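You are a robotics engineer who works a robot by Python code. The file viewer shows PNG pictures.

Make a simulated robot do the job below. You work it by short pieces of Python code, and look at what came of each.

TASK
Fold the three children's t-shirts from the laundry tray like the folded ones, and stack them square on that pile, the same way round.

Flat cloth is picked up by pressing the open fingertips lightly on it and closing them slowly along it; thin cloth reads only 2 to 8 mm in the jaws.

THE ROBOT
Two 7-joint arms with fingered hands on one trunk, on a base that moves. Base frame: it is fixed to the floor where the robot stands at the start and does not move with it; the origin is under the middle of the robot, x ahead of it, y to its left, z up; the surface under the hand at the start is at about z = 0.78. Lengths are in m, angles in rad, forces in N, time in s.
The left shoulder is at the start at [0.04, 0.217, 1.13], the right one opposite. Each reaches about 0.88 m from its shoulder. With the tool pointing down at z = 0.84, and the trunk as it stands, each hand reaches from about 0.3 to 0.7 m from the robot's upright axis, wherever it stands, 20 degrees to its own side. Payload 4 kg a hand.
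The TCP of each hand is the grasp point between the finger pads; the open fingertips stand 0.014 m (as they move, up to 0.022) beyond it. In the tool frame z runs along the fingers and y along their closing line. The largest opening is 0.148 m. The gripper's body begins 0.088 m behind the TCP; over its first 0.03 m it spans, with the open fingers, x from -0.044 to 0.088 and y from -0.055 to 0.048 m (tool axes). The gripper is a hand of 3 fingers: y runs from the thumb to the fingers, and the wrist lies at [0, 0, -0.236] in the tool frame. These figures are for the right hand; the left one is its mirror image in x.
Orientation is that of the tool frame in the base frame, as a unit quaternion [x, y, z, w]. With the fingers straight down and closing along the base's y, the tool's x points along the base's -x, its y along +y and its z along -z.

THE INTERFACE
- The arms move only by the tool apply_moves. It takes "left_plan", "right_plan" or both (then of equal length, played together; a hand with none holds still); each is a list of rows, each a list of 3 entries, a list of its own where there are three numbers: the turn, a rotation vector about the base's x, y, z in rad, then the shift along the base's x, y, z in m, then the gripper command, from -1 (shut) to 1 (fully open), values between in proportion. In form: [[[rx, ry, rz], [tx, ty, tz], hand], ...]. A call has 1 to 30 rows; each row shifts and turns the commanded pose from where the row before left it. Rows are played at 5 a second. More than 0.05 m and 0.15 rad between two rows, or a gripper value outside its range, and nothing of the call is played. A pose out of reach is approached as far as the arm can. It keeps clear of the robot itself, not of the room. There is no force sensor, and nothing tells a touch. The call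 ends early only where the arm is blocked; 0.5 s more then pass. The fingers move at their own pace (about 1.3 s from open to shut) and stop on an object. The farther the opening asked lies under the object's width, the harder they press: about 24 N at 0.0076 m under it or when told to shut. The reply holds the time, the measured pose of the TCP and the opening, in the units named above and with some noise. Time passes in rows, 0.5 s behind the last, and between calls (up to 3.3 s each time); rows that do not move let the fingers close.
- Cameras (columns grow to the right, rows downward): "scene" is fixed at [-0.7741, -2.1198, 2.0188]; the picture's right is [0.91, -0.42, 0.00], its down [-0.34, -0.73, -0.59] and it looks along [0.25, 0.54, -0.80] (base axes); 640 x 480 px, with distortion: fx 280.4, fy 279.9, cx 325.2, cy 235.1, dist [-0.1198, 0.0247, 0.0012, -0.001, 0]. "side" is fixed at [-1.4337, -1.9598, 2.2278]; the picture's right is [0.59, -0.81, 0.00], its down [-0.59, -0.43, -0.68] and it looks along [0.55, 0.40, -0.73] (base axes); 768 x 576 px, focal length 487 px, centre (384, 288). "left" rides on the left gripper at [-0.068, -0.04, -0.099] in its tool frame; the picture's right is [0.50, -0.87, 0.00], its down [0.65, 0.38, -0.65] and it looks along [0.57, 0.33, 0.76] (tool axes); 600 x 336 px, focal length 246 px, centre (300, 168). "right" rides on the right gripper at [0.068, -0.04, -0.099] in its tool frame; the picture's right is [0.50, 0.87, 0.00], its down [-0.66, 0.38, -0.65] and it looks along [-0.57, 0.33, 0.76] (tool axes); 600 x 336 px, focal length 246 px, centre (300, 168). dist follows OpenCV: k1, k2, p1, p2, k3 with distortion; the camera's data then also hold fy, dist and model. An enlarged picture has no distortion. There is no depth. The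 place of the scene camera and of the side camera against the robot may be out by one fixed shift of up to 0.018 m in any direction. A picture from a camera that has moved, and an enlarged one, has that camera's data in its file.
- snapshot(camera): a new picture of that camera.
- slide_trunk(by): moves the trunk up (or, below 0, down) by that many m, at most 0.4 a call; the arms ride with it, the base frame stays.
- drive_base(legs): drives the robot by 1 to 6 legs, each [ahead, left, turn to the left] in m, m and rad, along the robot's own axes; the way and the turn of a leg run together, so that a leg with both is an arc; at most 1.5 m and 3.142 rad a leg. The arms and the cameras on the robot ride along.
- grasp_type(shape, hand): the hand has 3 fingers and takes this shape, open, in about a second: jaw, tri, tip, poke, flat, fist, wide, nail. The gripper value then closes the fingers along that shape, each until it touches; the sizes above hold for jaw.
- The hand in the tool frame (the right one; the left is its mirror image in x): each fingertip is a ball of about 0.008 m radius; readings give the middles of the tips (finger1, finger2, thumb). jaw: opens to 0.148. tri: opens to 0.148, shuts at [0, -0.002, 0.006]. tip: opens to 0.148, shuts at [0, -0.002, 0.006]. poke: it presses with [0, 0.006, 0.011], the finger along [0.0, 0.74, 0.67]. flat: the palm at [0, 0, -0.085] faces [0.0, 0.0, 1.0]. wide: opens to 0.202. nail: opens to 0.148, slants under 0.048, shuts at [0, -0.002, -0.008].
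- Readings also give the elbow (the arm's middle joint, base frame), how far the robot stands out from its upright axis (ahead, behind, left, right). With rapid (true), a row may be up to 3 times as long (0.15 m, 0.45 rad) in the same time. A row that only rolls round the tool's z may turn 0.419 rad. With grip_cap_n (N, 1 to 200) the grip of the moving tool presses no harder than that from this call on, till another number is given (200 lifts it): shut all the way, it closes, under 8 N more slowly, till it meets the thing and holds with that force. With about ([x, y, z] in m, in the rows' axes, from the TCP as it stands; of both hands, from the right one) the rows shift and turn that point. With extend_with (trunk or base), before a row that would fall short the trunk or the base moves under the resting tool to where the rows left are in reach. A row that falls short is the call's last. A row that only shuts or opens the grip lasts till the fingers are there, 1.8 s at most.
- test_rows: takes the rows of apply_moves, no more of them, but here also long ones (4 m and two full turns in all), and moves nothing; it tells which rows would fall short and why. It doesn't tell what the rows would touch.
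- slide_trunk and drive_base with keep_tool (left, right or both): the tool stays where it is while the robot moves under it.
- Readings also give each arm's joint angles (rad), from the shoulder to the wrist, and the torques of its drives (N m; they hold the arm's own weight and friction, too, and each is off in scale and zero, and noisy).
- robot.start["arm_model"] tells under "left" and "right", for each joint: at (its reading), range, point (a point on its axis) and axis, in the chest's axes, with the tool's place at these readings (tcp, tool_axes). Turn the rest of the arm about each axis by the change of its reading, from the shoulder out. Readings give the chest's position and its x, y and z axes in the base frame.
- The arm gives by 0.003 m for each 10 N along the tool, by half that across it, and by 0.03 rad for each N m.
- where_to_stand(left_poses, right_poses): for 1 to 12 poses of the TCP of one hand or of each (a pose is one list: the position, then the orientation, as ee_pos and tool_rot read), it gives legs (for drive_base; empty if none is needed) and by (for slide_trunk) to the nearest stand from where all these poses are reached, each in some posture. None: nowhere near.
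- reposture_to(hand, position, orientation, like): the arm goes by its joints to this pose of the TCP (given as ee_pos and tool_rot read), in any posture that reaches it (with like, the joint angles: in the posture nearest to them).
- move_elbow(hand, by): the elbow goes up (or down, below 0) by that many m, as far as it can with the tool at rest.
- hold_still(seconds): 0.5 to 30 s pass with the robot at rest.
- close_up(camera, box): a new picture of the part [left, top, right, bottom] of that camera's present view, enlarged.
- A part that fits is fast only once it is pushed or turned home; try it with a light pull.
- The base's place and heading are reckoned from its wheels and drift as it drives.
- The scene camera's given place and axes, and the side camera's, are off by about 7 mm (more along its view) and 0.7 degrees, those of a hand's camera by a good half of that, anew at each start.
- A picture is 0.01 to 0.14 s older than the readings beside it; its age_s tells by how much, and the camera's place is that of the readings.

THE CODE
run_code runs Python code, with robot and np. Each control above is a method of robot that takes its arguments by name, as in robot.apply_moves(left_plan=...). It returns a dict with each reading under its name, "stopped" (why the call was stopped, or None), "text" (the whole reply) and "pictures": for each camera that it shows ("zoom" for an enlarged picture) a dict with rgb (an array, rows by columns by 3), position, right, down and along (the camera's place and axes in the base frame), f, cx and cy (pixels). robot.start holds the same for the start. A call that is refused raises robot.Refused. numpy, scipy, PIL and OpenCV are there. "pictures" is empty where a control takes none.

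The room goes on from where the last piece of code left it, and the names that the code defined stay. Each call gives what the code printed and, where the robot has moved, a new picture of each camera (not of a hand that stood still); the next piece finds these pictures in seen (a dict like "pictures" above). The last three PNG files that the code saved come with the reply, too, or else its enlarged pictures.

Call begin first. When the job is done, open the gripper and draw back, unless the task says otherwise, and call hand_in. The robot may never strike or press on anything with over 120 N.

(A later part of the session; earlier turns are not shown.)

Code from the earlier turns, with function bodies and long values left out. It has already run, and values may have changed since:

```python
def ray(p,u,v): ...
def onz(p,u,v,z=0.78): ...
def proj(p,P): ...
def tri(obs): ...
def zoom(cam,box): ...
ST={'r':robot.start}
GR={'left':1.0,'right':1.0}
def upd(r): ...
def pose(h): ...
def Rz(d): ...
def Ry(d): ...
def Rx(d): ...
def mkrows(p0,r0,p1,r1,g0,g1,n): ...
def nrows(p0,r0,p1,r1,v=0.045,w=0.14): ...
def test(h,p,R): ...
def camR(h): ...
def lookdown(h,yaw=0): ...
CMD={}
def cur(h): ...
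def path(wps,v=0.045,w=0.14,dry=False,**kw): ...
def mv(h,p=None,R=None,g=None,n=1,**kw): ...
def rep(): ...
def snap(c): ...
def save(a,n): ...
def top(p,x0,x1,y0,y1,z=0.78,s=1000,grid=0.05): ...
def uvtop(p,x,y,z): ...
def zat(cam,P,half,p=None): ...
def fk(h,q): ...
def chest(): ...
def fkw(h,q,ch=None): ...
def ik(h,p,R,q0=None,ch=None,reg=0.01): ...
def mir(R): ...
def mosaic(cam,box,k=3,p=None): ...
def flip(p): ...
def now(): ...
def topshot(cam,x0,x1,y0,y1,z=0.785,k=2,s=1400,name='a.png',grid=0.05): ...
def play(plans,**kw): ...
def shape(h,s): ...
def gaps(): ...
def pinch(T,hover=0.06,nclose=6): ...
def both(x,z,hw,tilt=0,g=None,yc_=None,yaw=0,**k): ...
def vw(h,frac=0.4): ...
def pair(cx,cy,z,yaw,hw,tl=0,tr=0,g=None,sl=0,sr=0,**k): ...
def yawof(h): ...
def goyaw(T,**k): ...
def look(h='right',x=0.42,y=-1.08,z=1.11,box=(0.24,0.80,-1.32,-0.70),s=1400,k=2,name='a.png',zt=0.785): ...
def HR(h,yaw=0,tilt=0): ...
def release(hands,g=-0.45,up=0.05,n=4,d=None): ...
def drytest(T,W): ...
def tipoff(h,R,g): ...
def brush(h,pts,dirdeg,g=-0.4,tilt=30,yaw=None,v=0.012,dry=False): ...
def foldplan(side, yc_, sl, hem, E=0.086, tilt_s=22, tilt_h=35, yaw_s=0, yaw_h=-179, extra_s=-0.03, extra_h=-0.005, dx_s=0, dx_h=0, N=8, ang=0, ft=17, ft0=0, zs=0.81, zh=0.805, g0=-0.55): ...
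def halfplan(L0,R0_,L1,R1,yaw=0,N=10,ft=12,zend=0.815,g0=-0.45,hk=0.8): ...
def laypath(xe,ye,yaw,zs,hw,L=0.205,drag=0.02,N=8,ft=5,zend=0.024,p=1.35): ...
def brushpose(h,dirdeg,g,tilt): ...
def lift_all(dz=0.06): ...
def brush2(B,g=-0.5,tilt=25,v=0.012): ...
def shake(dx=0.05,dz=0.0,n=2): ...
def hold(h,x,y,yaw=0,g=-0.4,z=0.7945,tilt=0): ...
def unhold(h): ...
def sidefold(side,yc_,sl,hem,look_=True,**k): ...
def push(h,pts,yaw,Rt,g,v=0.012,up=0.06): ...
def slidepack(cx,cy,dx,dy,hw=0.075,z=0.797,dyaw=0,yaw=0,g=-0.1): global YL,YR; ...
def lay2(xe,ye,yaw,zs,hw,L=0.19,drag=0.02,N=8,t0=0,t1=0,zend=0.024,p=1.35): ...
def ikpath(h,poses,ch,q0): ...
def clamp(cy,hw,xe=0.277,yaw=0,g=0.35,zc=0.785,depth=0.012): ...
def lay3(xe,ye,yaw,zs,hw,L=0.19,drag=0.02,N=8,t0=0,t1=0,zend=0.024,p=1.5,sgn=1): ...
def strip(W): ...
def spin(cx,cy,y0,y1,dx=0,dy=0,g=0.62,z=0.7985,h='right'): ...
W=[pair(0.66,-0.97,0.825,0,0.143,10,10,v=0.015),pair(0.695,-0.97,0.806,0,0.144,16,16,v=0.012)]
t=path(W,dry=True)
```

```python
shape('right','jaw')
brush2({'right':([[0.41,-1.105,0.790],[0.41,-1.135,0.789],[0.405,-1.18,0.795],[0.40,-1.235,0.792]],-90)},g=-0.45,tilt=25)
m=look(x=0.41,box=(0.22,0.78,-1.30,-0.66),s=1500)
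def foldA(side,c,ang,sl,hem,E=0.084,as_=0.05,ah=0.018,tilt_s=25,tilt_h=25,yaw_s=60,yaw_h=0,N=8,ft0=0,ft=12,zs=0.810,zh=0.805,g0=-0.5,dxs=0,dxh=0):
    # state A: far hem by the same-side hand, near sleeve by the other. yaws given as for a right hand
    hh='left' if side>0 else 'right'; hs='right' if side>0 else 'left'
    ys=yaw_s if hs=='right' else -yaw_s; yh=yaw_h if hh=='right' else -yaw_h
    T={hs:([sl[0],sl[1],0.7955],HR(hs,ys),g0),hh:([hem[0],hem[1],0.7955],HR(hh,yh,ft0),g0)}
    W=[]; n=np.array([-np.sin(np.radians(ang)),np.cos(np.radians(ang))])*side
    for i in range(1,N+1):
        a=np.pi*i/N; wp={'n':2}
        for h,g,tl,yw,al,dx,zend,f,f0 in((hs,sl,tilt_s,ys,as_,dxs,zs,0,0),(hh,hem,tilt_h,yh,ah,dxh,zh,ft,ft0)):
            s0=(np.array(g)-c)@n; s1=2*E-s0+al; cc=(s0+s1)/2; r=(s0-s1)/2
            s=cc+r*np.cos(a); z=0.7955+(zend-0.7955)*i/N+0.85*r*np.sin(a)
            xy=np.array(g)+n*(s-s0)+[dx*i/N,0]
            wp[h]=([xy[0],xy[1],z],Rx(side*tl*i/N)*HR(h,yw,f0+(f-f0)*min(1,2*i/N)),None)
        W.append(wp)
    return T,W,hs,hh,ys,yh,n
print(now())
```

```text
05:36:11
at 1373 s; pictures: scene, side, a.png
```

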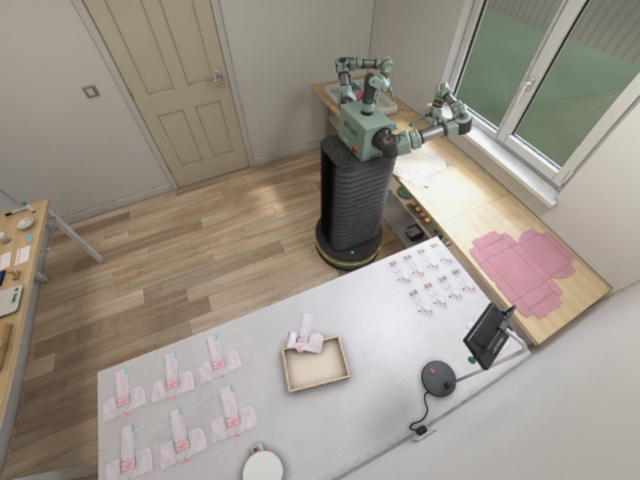

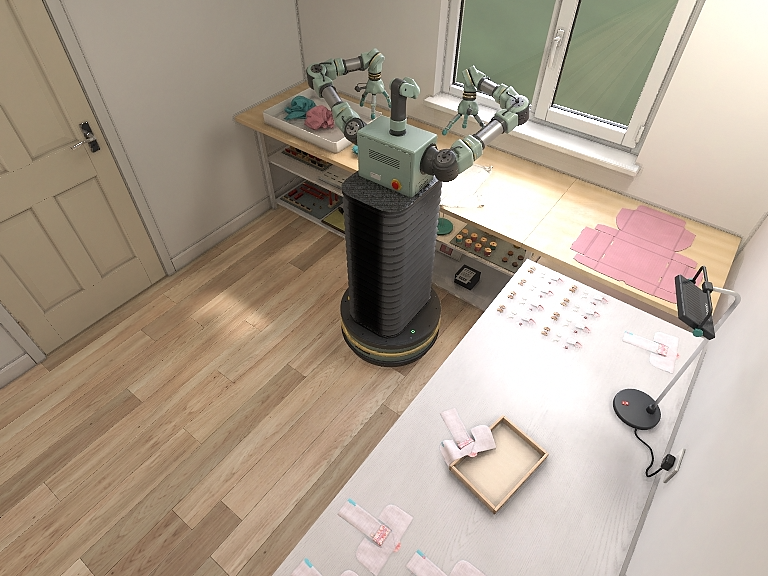

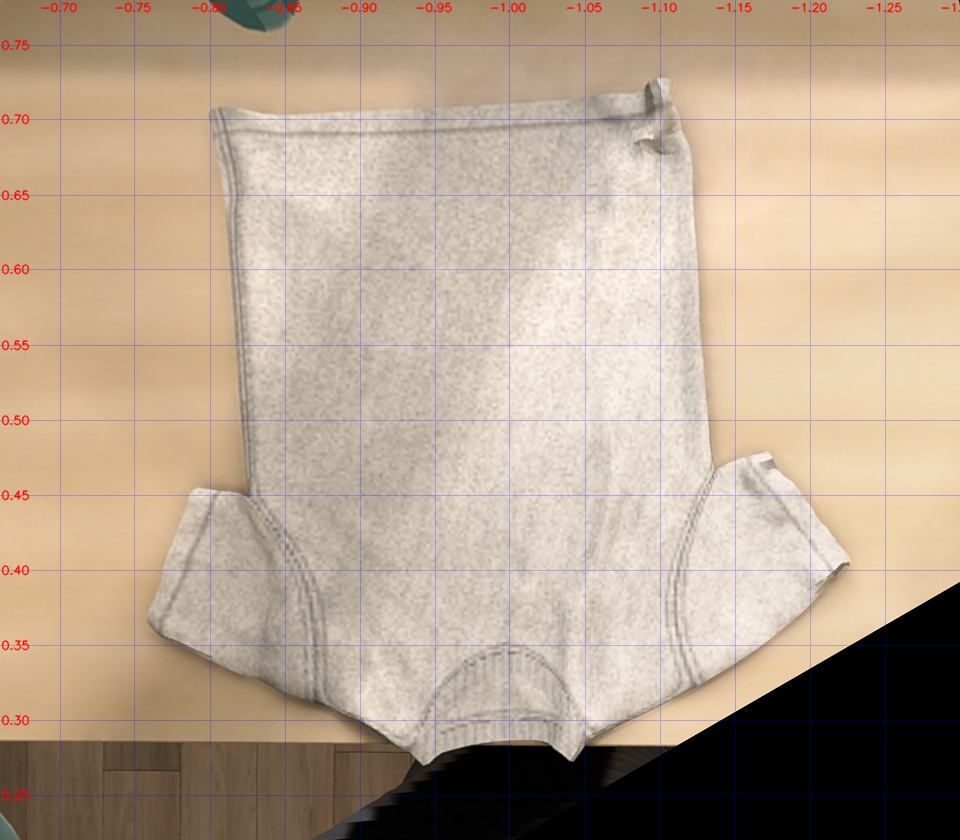

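```python
shape('right','jaw')
C=np.array([0.5,-0.977]); ANG=3.9
goyaw({'left':([0.60,-0.80,0.92],0,None,-0.5),'right':([0.38,-0.98,0.93],60,None,-0.5)})
for hx,f0 in((0.675,0),(0.66,0),(0.675,8)):
  for th in (25,12):
    T,W,hs,hh,ys,yh,n=foldA(1,C,ANG,(0.405,-0.790),(hx,-0.826),ft0=f0,tilt_h=th,ft=14)
    print(hx,f0,th,drytest(T,W)[:400])
print(ST['r']['chest position'])
```

```text
0.675 0 25 right hand would fall short: row 2 (row 2: the arm would meet the other arm; short by 0.011 m and 0.0 rad; another posture of the arm reaches the last pose; with extend_with the robot looks for a place from which the rows are in reach)

0.675 0 12 right hand would fall short: row 2 (row 2: the arm would meet the other arm; short by 0.011 m and 0.0 rad; another posture of the arm reaches the last pose; with extend_with the robot looks for a place from which the rows are in reach)

0.66 0 25 every row is in reach

0.66 0 12 every row is in reach

0.675 8 25 every row is in reach

0.675 8 12 every row is in reach

[0.0141, -0.9702, 1.1751]
at 1377 s; pictures: scene, right, left, side
```

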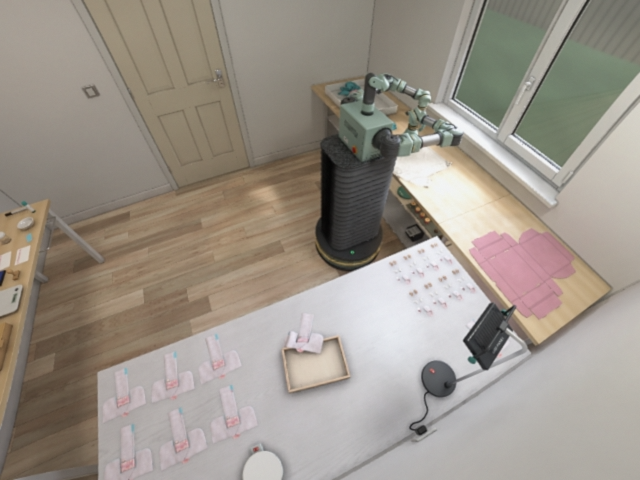

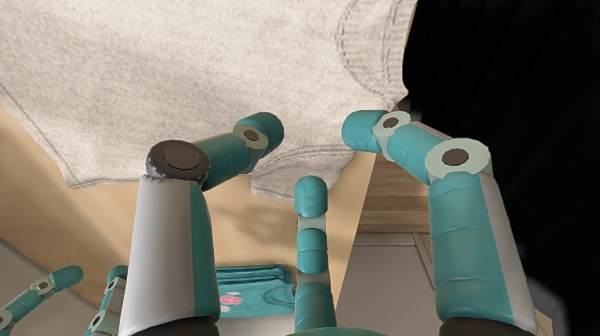

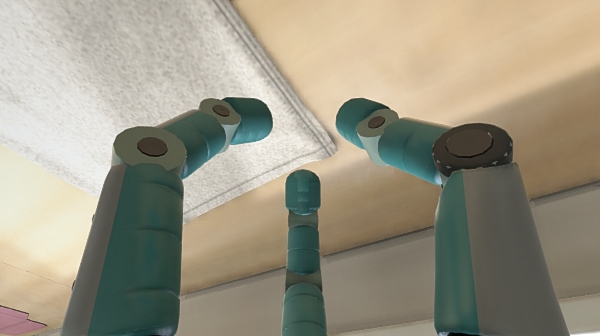

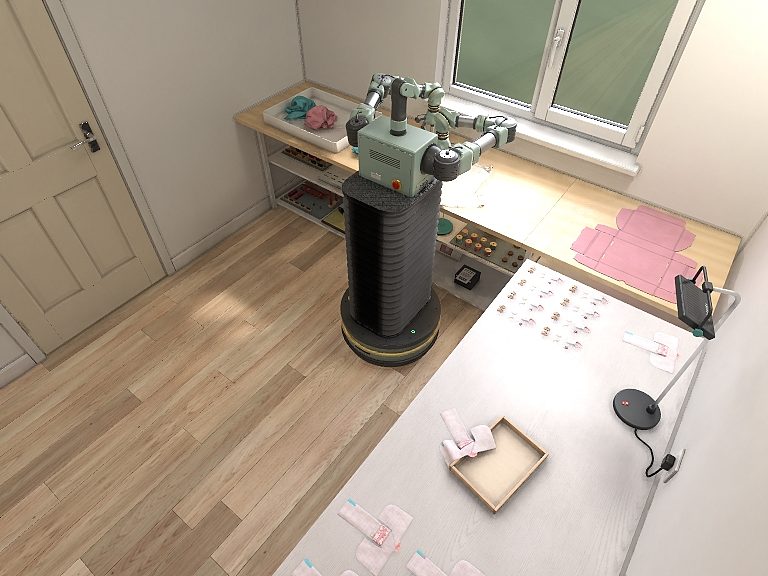

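```python
z0=[[[0,0,0],[0,0,0],-0.5]]
upd(robot.apply_moves(left_plan=z0,right_plan=z0,grip_cap_n=18))
T,W,hs,hh,ys,yh,n=foldA(1,C,ANG,(0.402,-0.792),(0.665,-0.829),ft0=0,tilt_h=25,ft=14,as_=0.055,ah=0.022)
t=drytest(T,W); print(t)
if 'short' not in t:
    pinch(T); path(W[:2]); print(gaps())
    if min(gaps())>0.004:
        path(W[2:]); print(gaps(),np.round(W[-1][hs][0],3),np.round(W[-1][hh][0],3))
        pr=snap('right'); pl=snap('left')
        save(np.hstack([top(pr,0.24,0.76,-1.05,-0.78,0.79,1500),top(pl,0.24,0.76,-1.05,-0.78,0.79,1500)]),'a.png')
        save(zoom('scene',[390,120,480,190]),'c.png')
print(now())
```

```text
every row is in reach

pinch {'right': ([0.4002, -0.79, 0.799], 0.0069), 'left': ([0.6642, -0.8279, 0.7966], 0.0101)}
(0.0, 0.0069)
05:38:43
at 1388 s; pictures: scene, right, left, side
```

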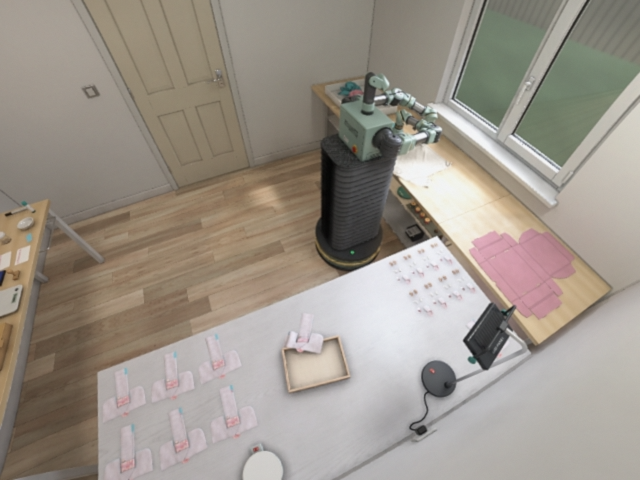

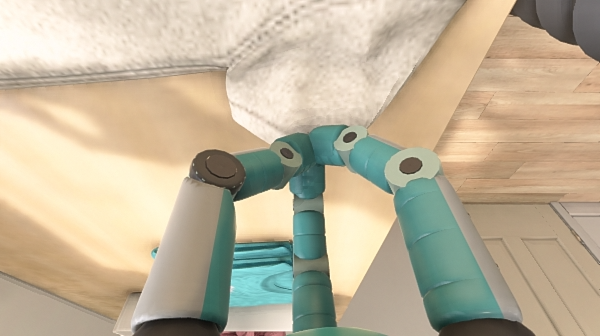

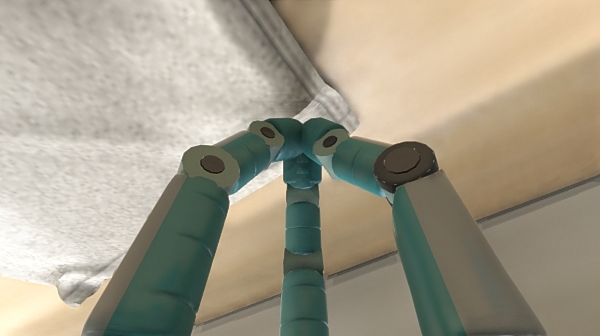

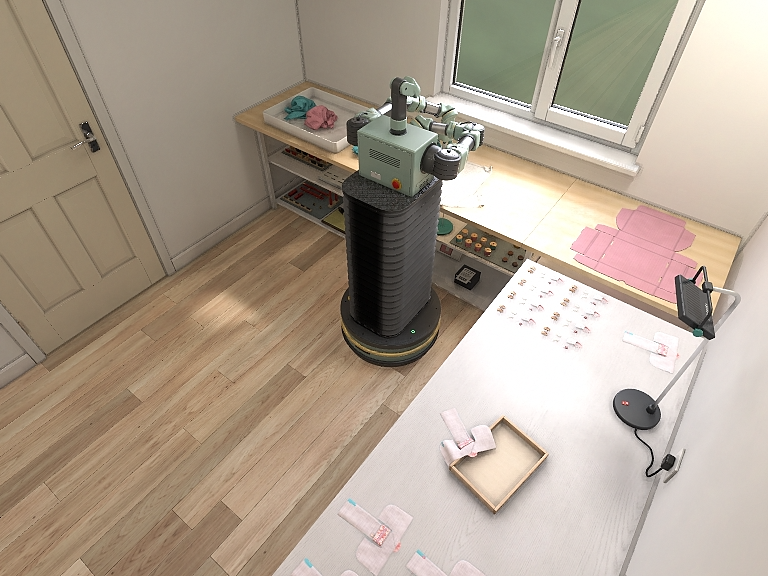

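```python
upd(robot.apply_moves(left_plan=[[[0,0,0],[0,0,0],-0.4]],grip_cap_n=200)); GR['left']=-0.4
path([{'left':([0.64,-0.80,0.90],HR('left',0),0.6)}])
pl=snap('left'); save(top(pl,0.50,0.76,-1.0,-0.74,0.785,3000,0.02),'a.png'); print(gaps())
```

```text
(0.1114, 0.0066)
at 1393 s; pictures: scene, right, left, side, a.png
```

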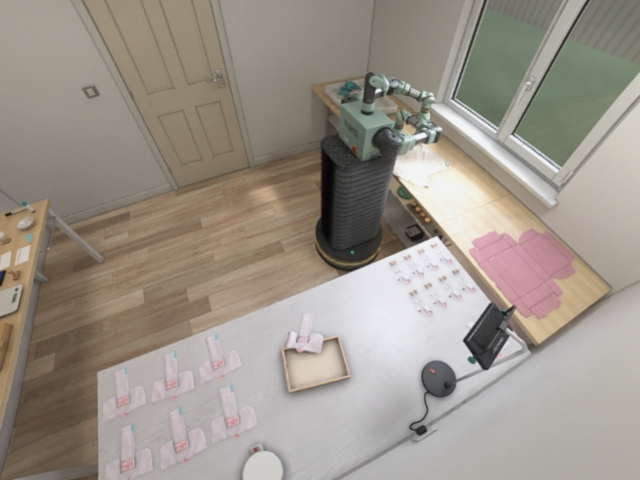

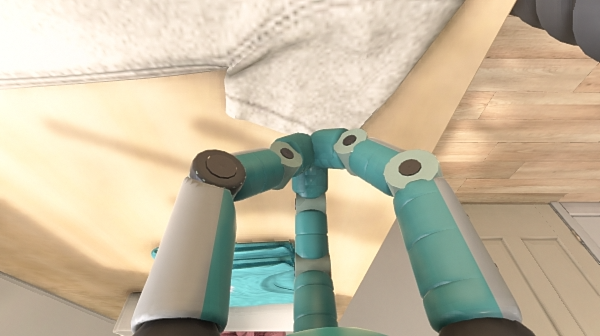

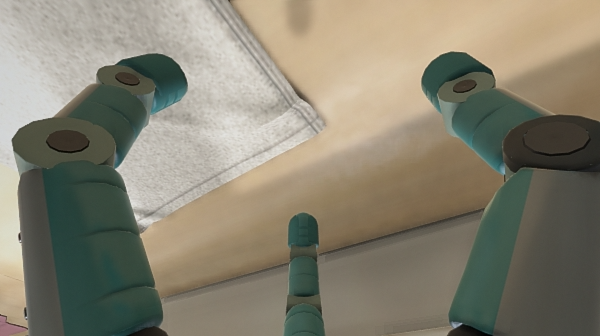

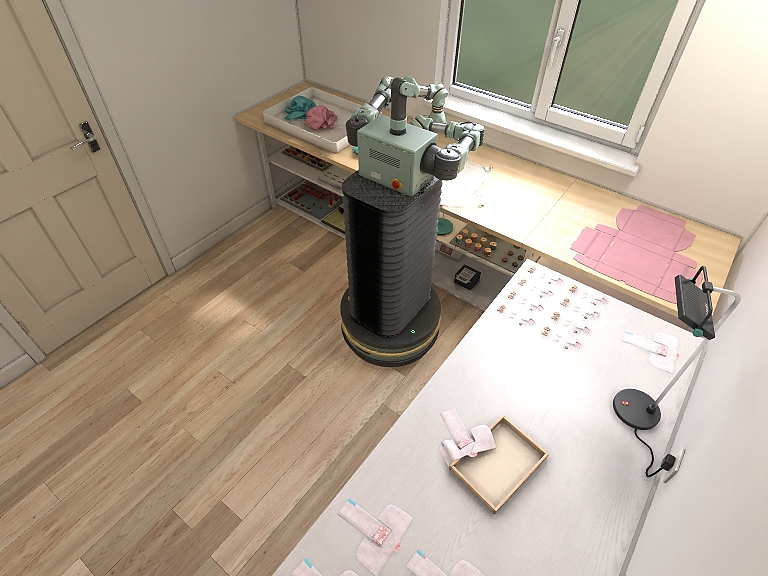

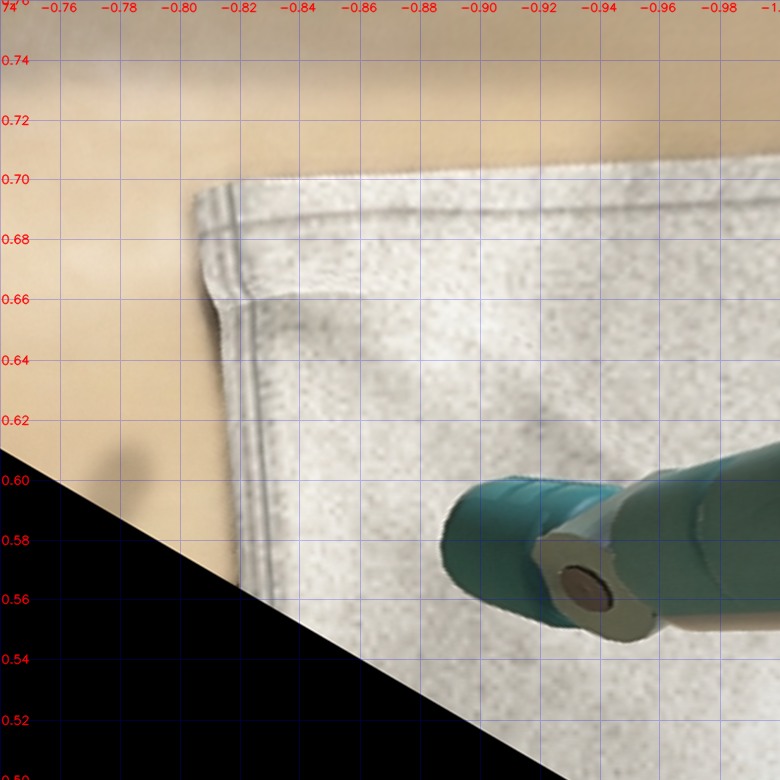

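```python
path([{'right':([0.402,-0.795,0.82],HR('right',60),None)}])
release(['right'],g=-0.45,up=0.06)
m=look(x=0.41,box=(0.22,0.78,-1.30,-0.66),s=1500); print(now())
```

```text
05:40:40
at 1402 s; pictures: scene, right, left, side, a.png
```

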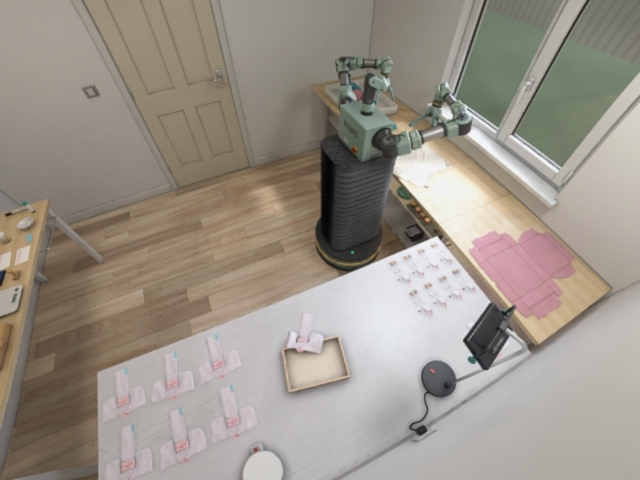

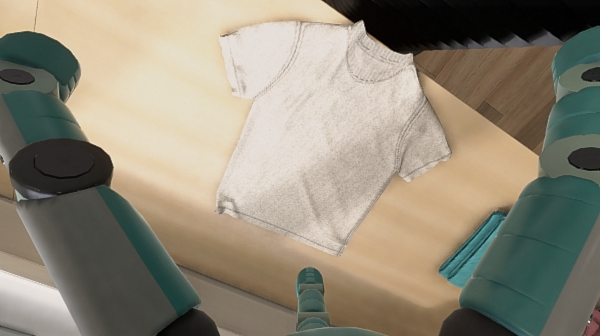

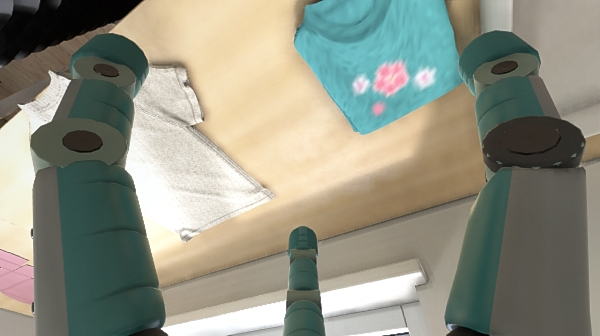

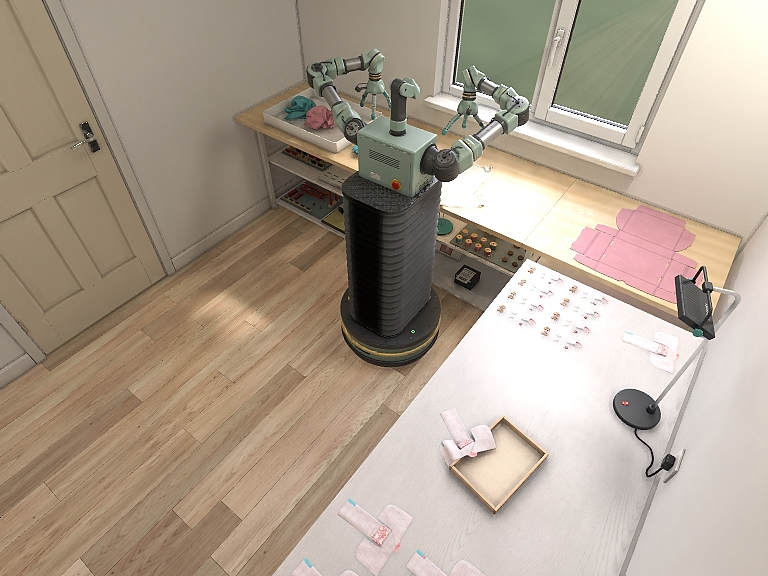

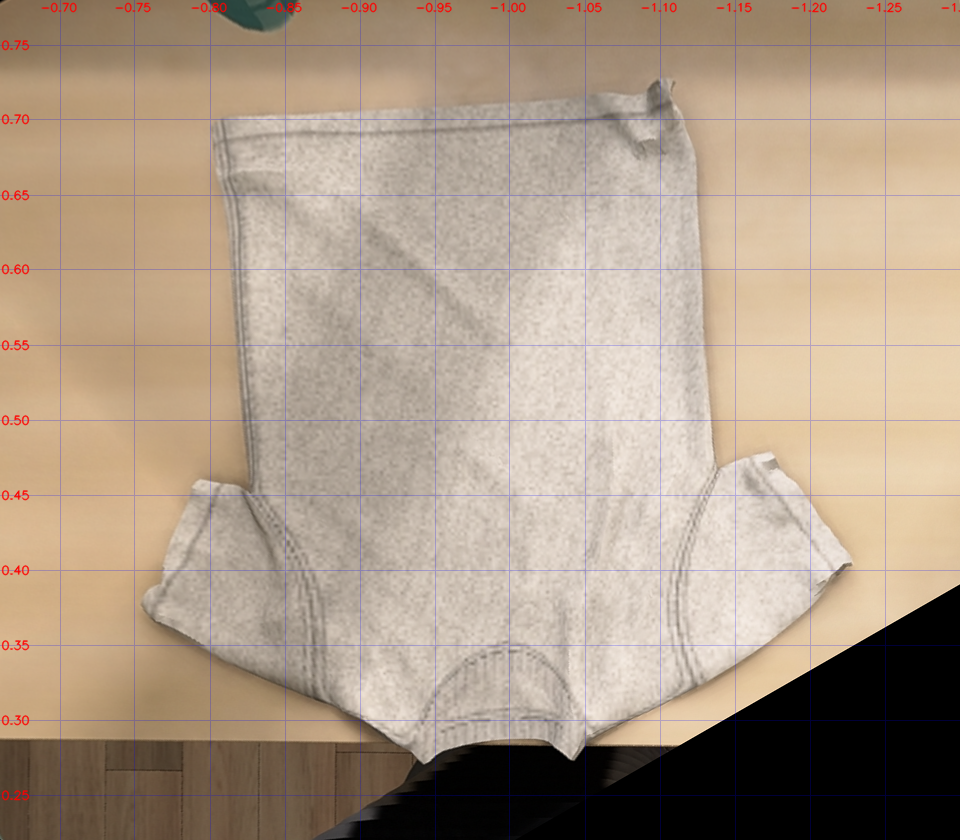

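```python
shape('right','jaw')
goyaw({'left':([0.60,-0.80,0.92],-60,None,-0.45),'right':([0.38,-0.98,0.93],-18,None,-0.45)})
T,W,hs,hh,ys,yh,n=foldA(1,C,ANG,(0.399,-0.794),(0.663,-0.833),ft0=0,tilt_h=25,ft=14,as_=0.05,ah=0.022,yaw_s=-18,yaw_h=60,g0=-0.45)
t=drytest(T,W); print(t)
if 'short' not in t:
    pinch(T,nclose=8); path(W[:2]); print(gaps())
    if min(gaps())>0.008:
        path(W[2:]); print(gaps(),np.round(W[-1][hs][0],3),np.round(W[-1][hh][0],3))
        pr=snap('right'); pl=snap('left')
        save(np.hstack([top(pr,0.24,0.76,-1.05,-0.78,0.79,1500),top(pl,0.24,0.76,-1.05,-0.78,0.79,1500)]),'a.png')
        save(zoom('scene',[390,120,480,190]),'c.png')
print(now())
```

```text
every row is in reach

pinch {'right': ([0.397, -0.7953, 0.7981], 0.0164), 'left': ([0.6608, -0.8335, 0.7959], 0.0158)}
(0.0156, 0.0163)
(0.0155, 0.0162) [ 0.41  -0.955  0.81 ] [ 0.668 -0.908  0.805]
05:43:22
at 1417 s; pictures: scene, right, left, side, a.png, c.png
```

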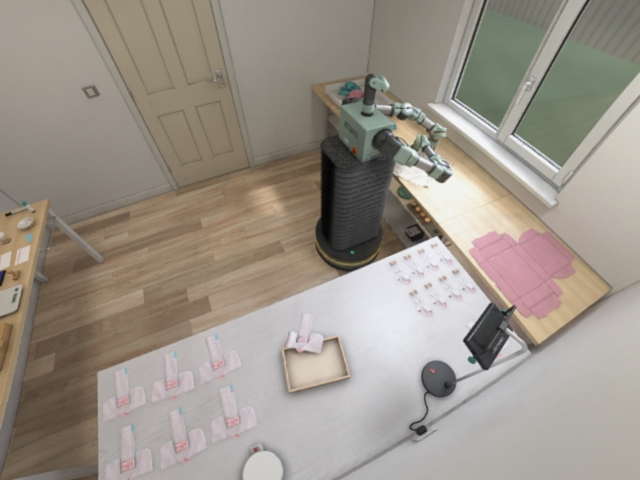

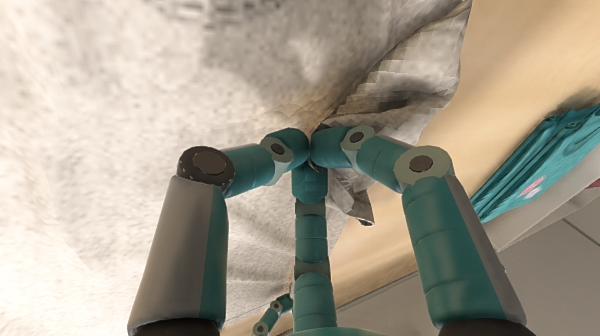

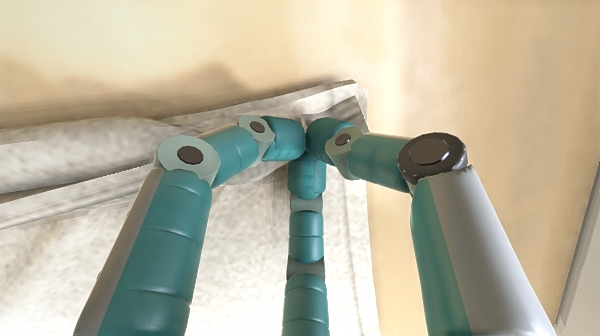

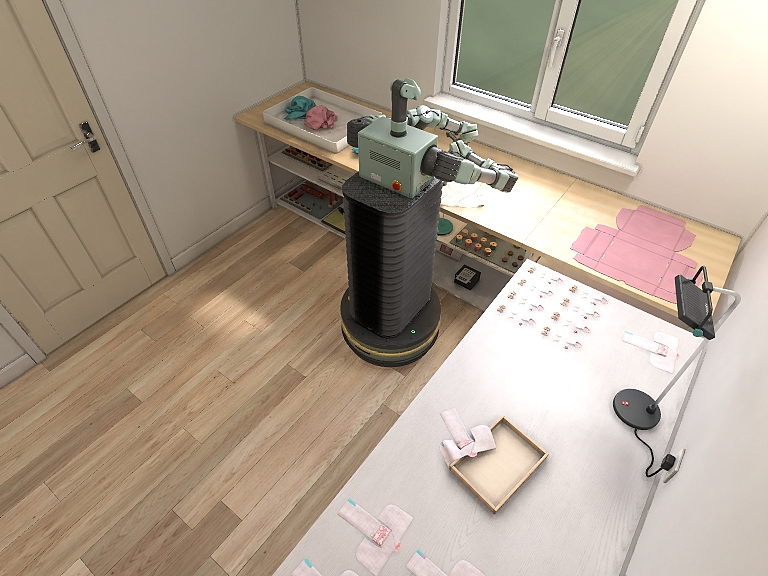

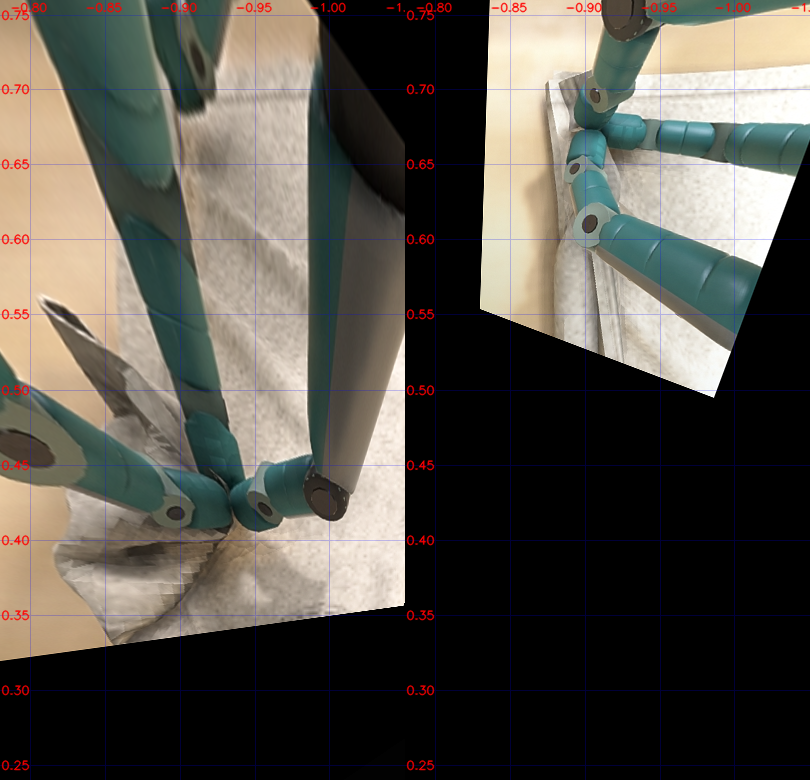

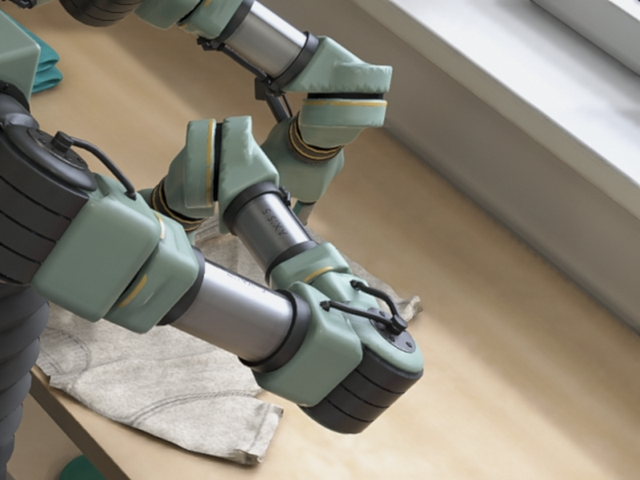

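```python
path([{'right':([0.412,-0.985,0.812],None,None),'left':([0.668,-0.916,0.805],None,None),'v':0.01}])
pr=snap('right'); pl=snap('left')
save(np.hstack([top(pr,0.24,0.76,-1.05,-0.78,0.79,1500),top(pl,0.24,0.76,-1.05,-0.78,0.79,1500)]),'a.png')
print(pr['position'],pl['position'],gaps())
```

```text
[ 0.3321 -1.0421  0.8977] [ 0.642  -0.8858  0.9266] (0.0155, 0.0162)
at 1419 s; pictures: scene, right, left, side, a.png
```

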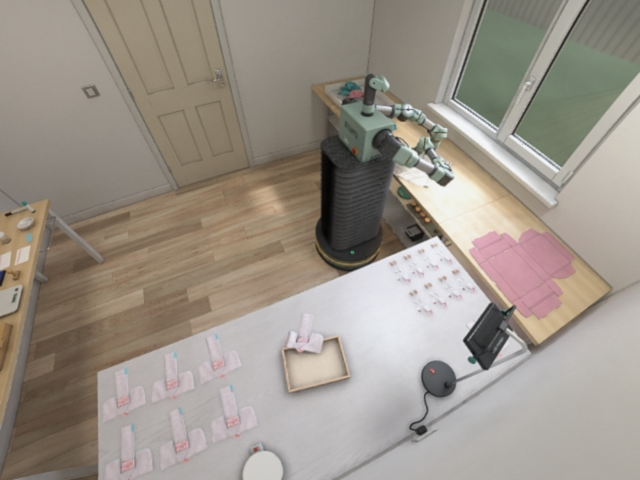

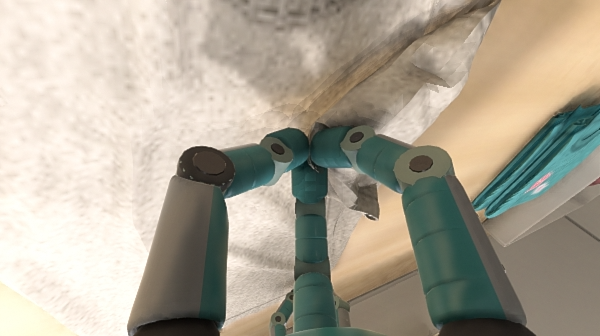

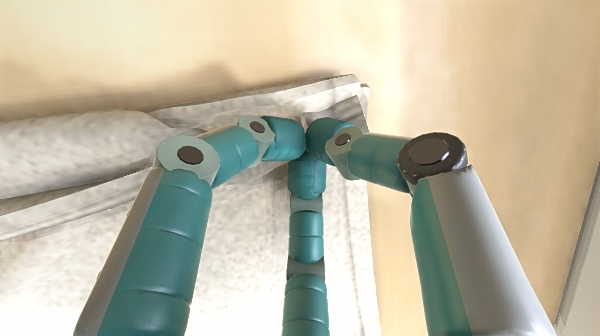

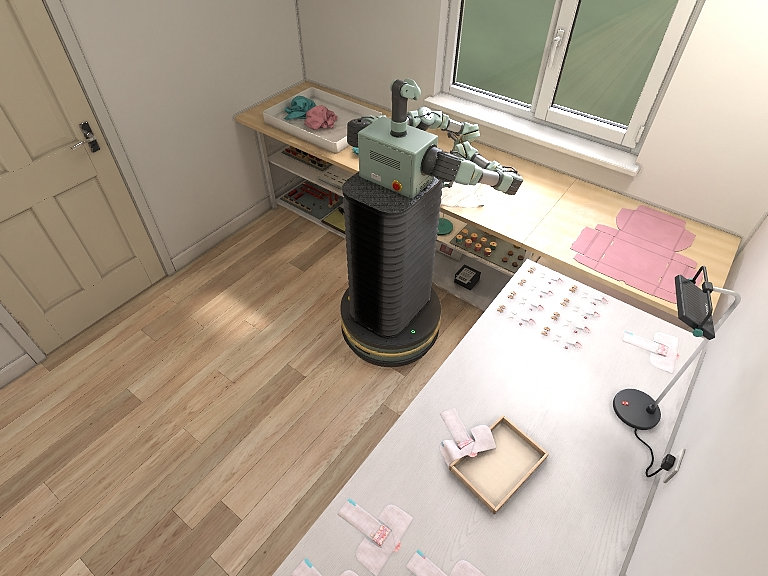

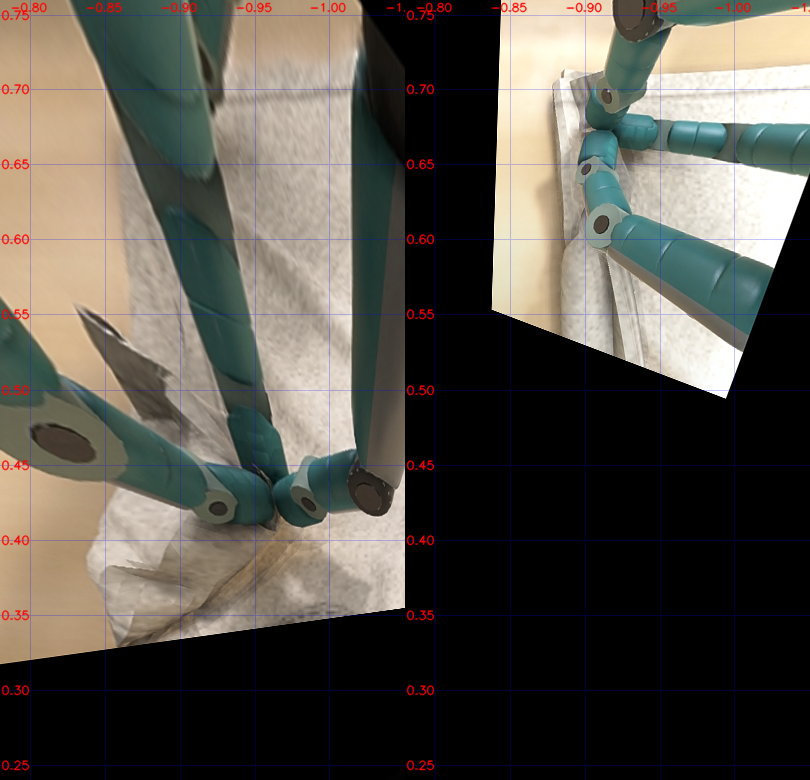

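```python
path([{'right':([0.408,-1.015,0.812],None,None),'left':([0.668,-0.918,0.805],None,None),'v':0.01}])
pr=snap('right'); save(top(pr,0.24,0.76,-1.05,-0.78,0.80,1500),'c.png')
release(['left','right'],g=-0.5,up=0.045,d={'left':[-0.005,-0.02,0],'right':[0,-0.015,0]})
save(np.vstack([snap('left')['rgb'],snap('right')['rgb']]),'b.png')
m=look(x=0.41,box=(0.22,0.78,-1.30,-0.66),s=1500); print(now())
```

```text
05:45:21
at 1429 s; pictures: scene, right, left, side, c.png, b.png, a.png
```

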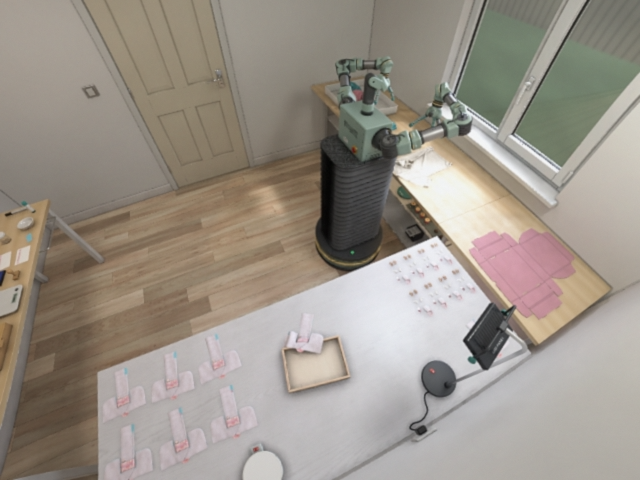

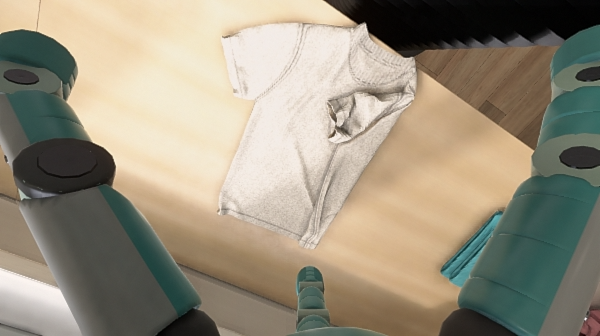

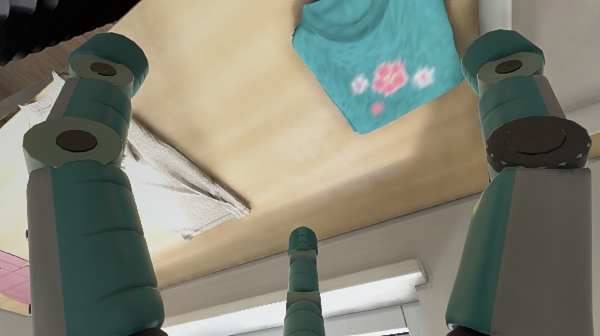

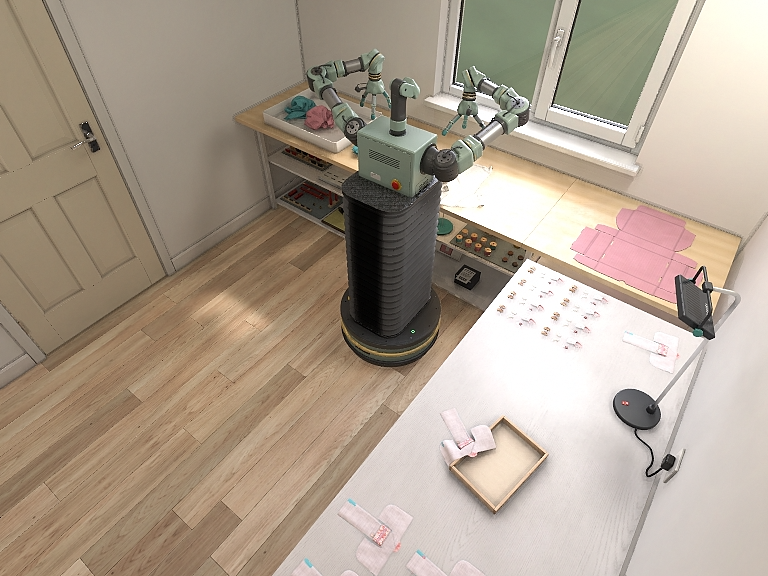

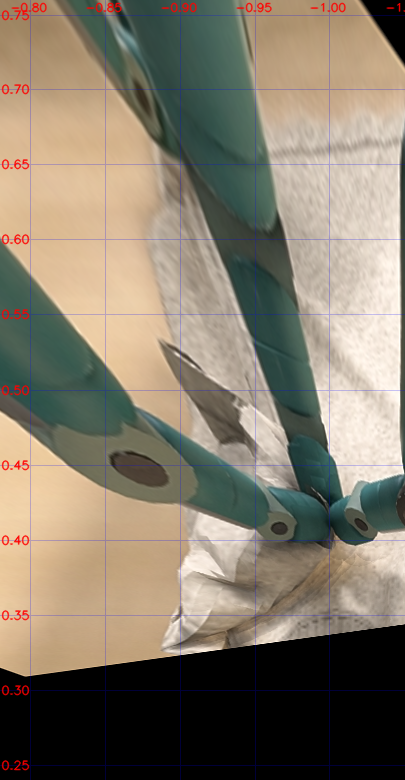

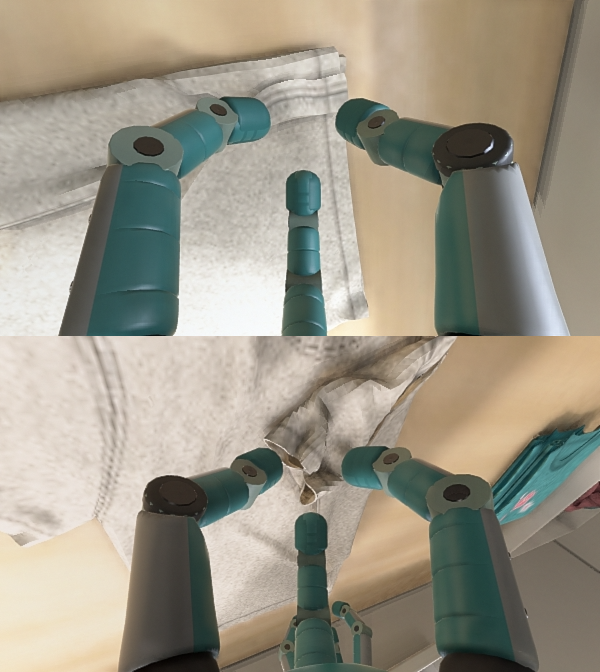

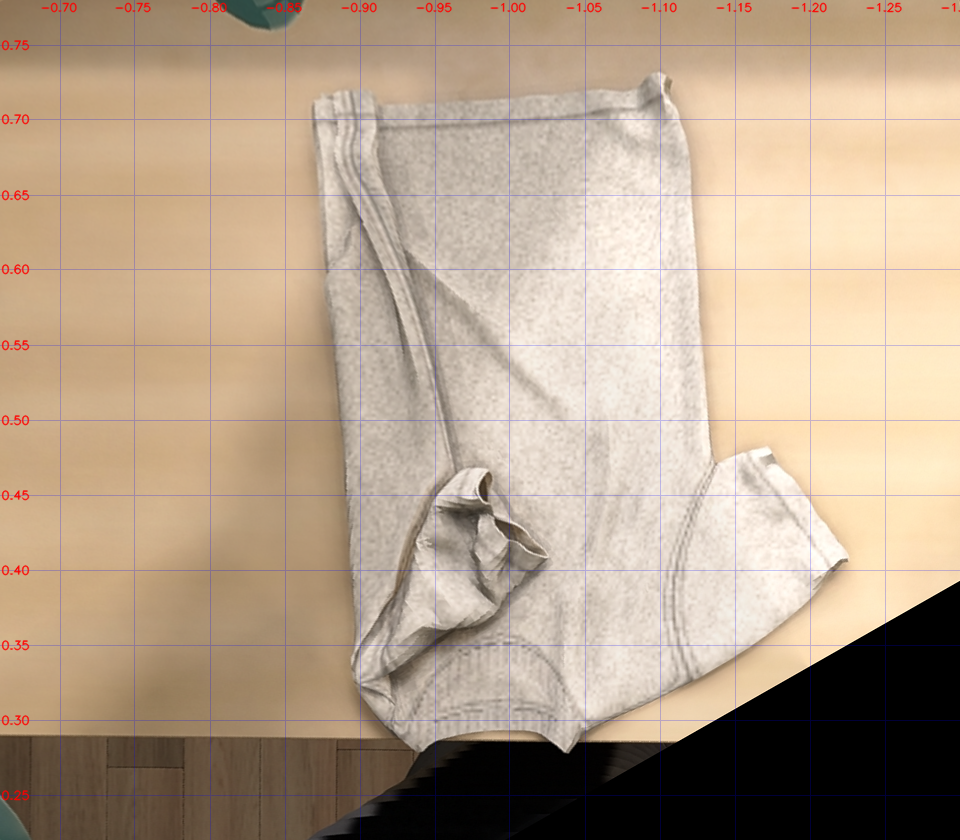

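```python
shape('right','jaw'); C=np.array([0.5,-0.975])
goyaw({'right':([0.60,-1.14,0.92],60,None,-0.45),'left':([0.39,-0.96,0.93],36,None,-0.45)})
T,W,hs,hh,ys,yh,n=foldA(-1,C,ANG,(0.418,-1.190),(0.660,-1.099),E=0.082,ft0=0,tilt_h=25,ft=14,as_=0.0,ah=0.014,yaw_s=-36,yaw_h=60,g0=-0.45,zs=0.822,dxs=-0.005)
t=drytest(T,W); print(t)
if 'short' not in t:
    pinch(T,nclose=8); path(W[:2]); print(gaps())
    if min(gaps())>0.008:
        path(W[2:]); print(gaps(),np.round(W[-1][hs][0],3),np.round(W[-1][hh][0],3))
        pr=snap('right'); pl=snap('left')
        save(np.hstack([top(pl,0.24,0.76,-1.17,-0.90,0.80,1500),top(pr,0.24,0.76,-1.17,-0.90,0.79,1500)]),'a.png')
        save(zoom('scene',[390,120,480,190]),'c.png'); print(pl['position'],pr['position'])
print(now())
```

```text
left hand would fall short: row 2, 3 (row 2: the arm would meet the other arm; short by 0.057 m and 0.0 rad; another posture of the arm reaches the last pose; with extend_with the robot looks for a place from which the rows are in reach)
right hand would fall short: row 2, 3 (row 2: the arm would meet the other arm; short by 0.024 m and 0.0 rad; another posture of the arm reaches the last pose; with extend_with the robot looks for a place from which the rows are in reach)

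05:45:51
at 1434 s; pictures: scene, right, left, side
```

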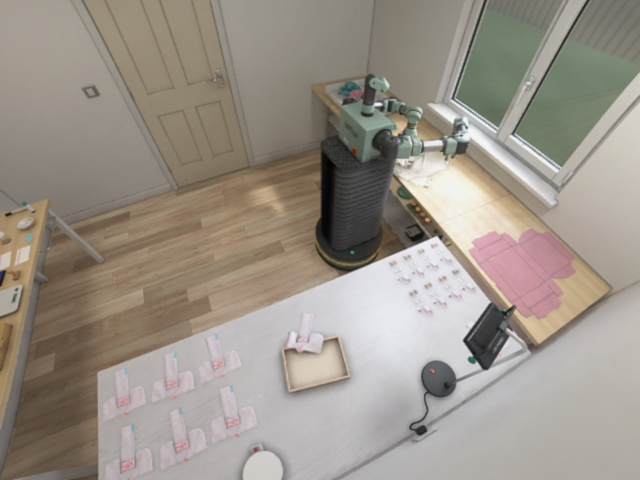

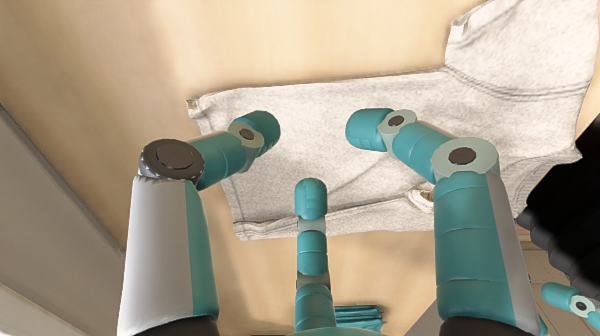

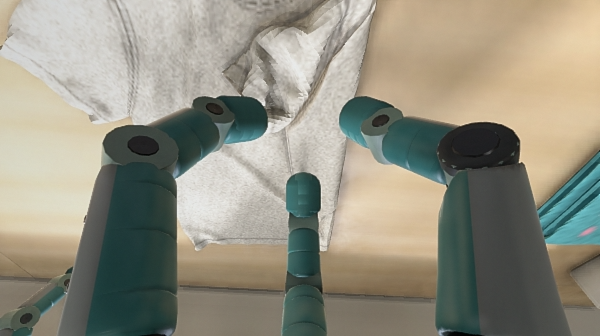

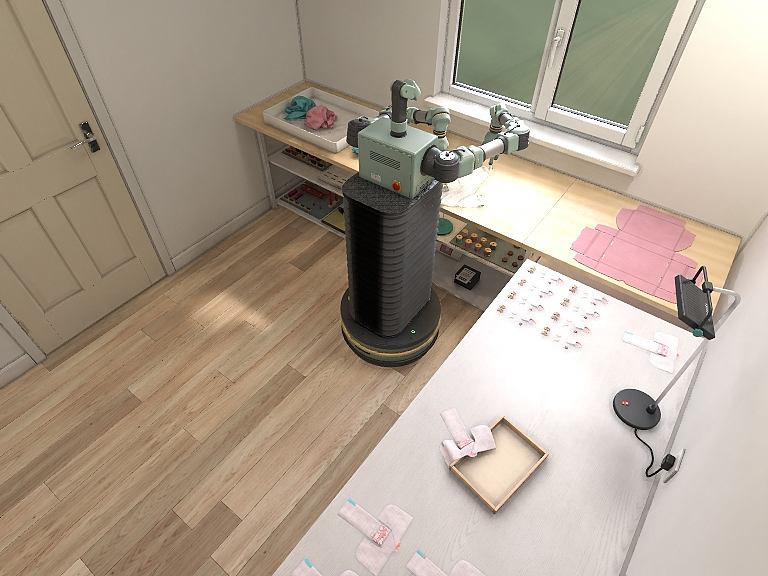

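```python
print(ST['r']['chest position'])
upd(robot.drive_base(legs=[[0,-0.12,0]])); CMD.clear()
dz=1.18-ST['r']['chest position'][2]
if abs(dz)>0.02: upd(robot.slide_trunk(by=float(dz))); CMD.clear()
print(ST['r']['robot x, y, heading'],ST['r']['chest position'])
goyaw({'right':([0.62,-1.14,0.92],60,None,-0.45),'left':([0.39,-1.06,0.93],36,None,-0.45)})
t=drytest(T,W); print(t); print(ST['r']['right_elbow'],ST['r']['left_elbow'])
```

```text
[0.0156, -0.9711, 1.1682]
[0.0086, -1.092, 0.004] [0.0151, -1.0928, 1.1696]
left hand would fall short: row 1 (row 1: the arm would meet the other arm; short by 0.037 m and 0.0 rad; another posture of the arm reaches the last pose; with extend_with the robot looks for a place from which the rows are in reach)
right hand would fall short: row 1, 2, 6, 7, 8, 9 (row 1: the arm would meet the other arm; short by 0.04 m and 0.0 rad; no clear posture reaches the last pose from here; it does with the base 0.071 m ahead and 0.071 to the left; it does with the tool turned by [0.436, -0.192, 0.209] rad about the base axes; with extend_with the robot looks for a place from which the rows are in reach)

[0.4159, -1.3303, 1.1843] [0.3938, -0.7926, 1.0908]
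at 1438 s; pictures: scene, right, left, side
```

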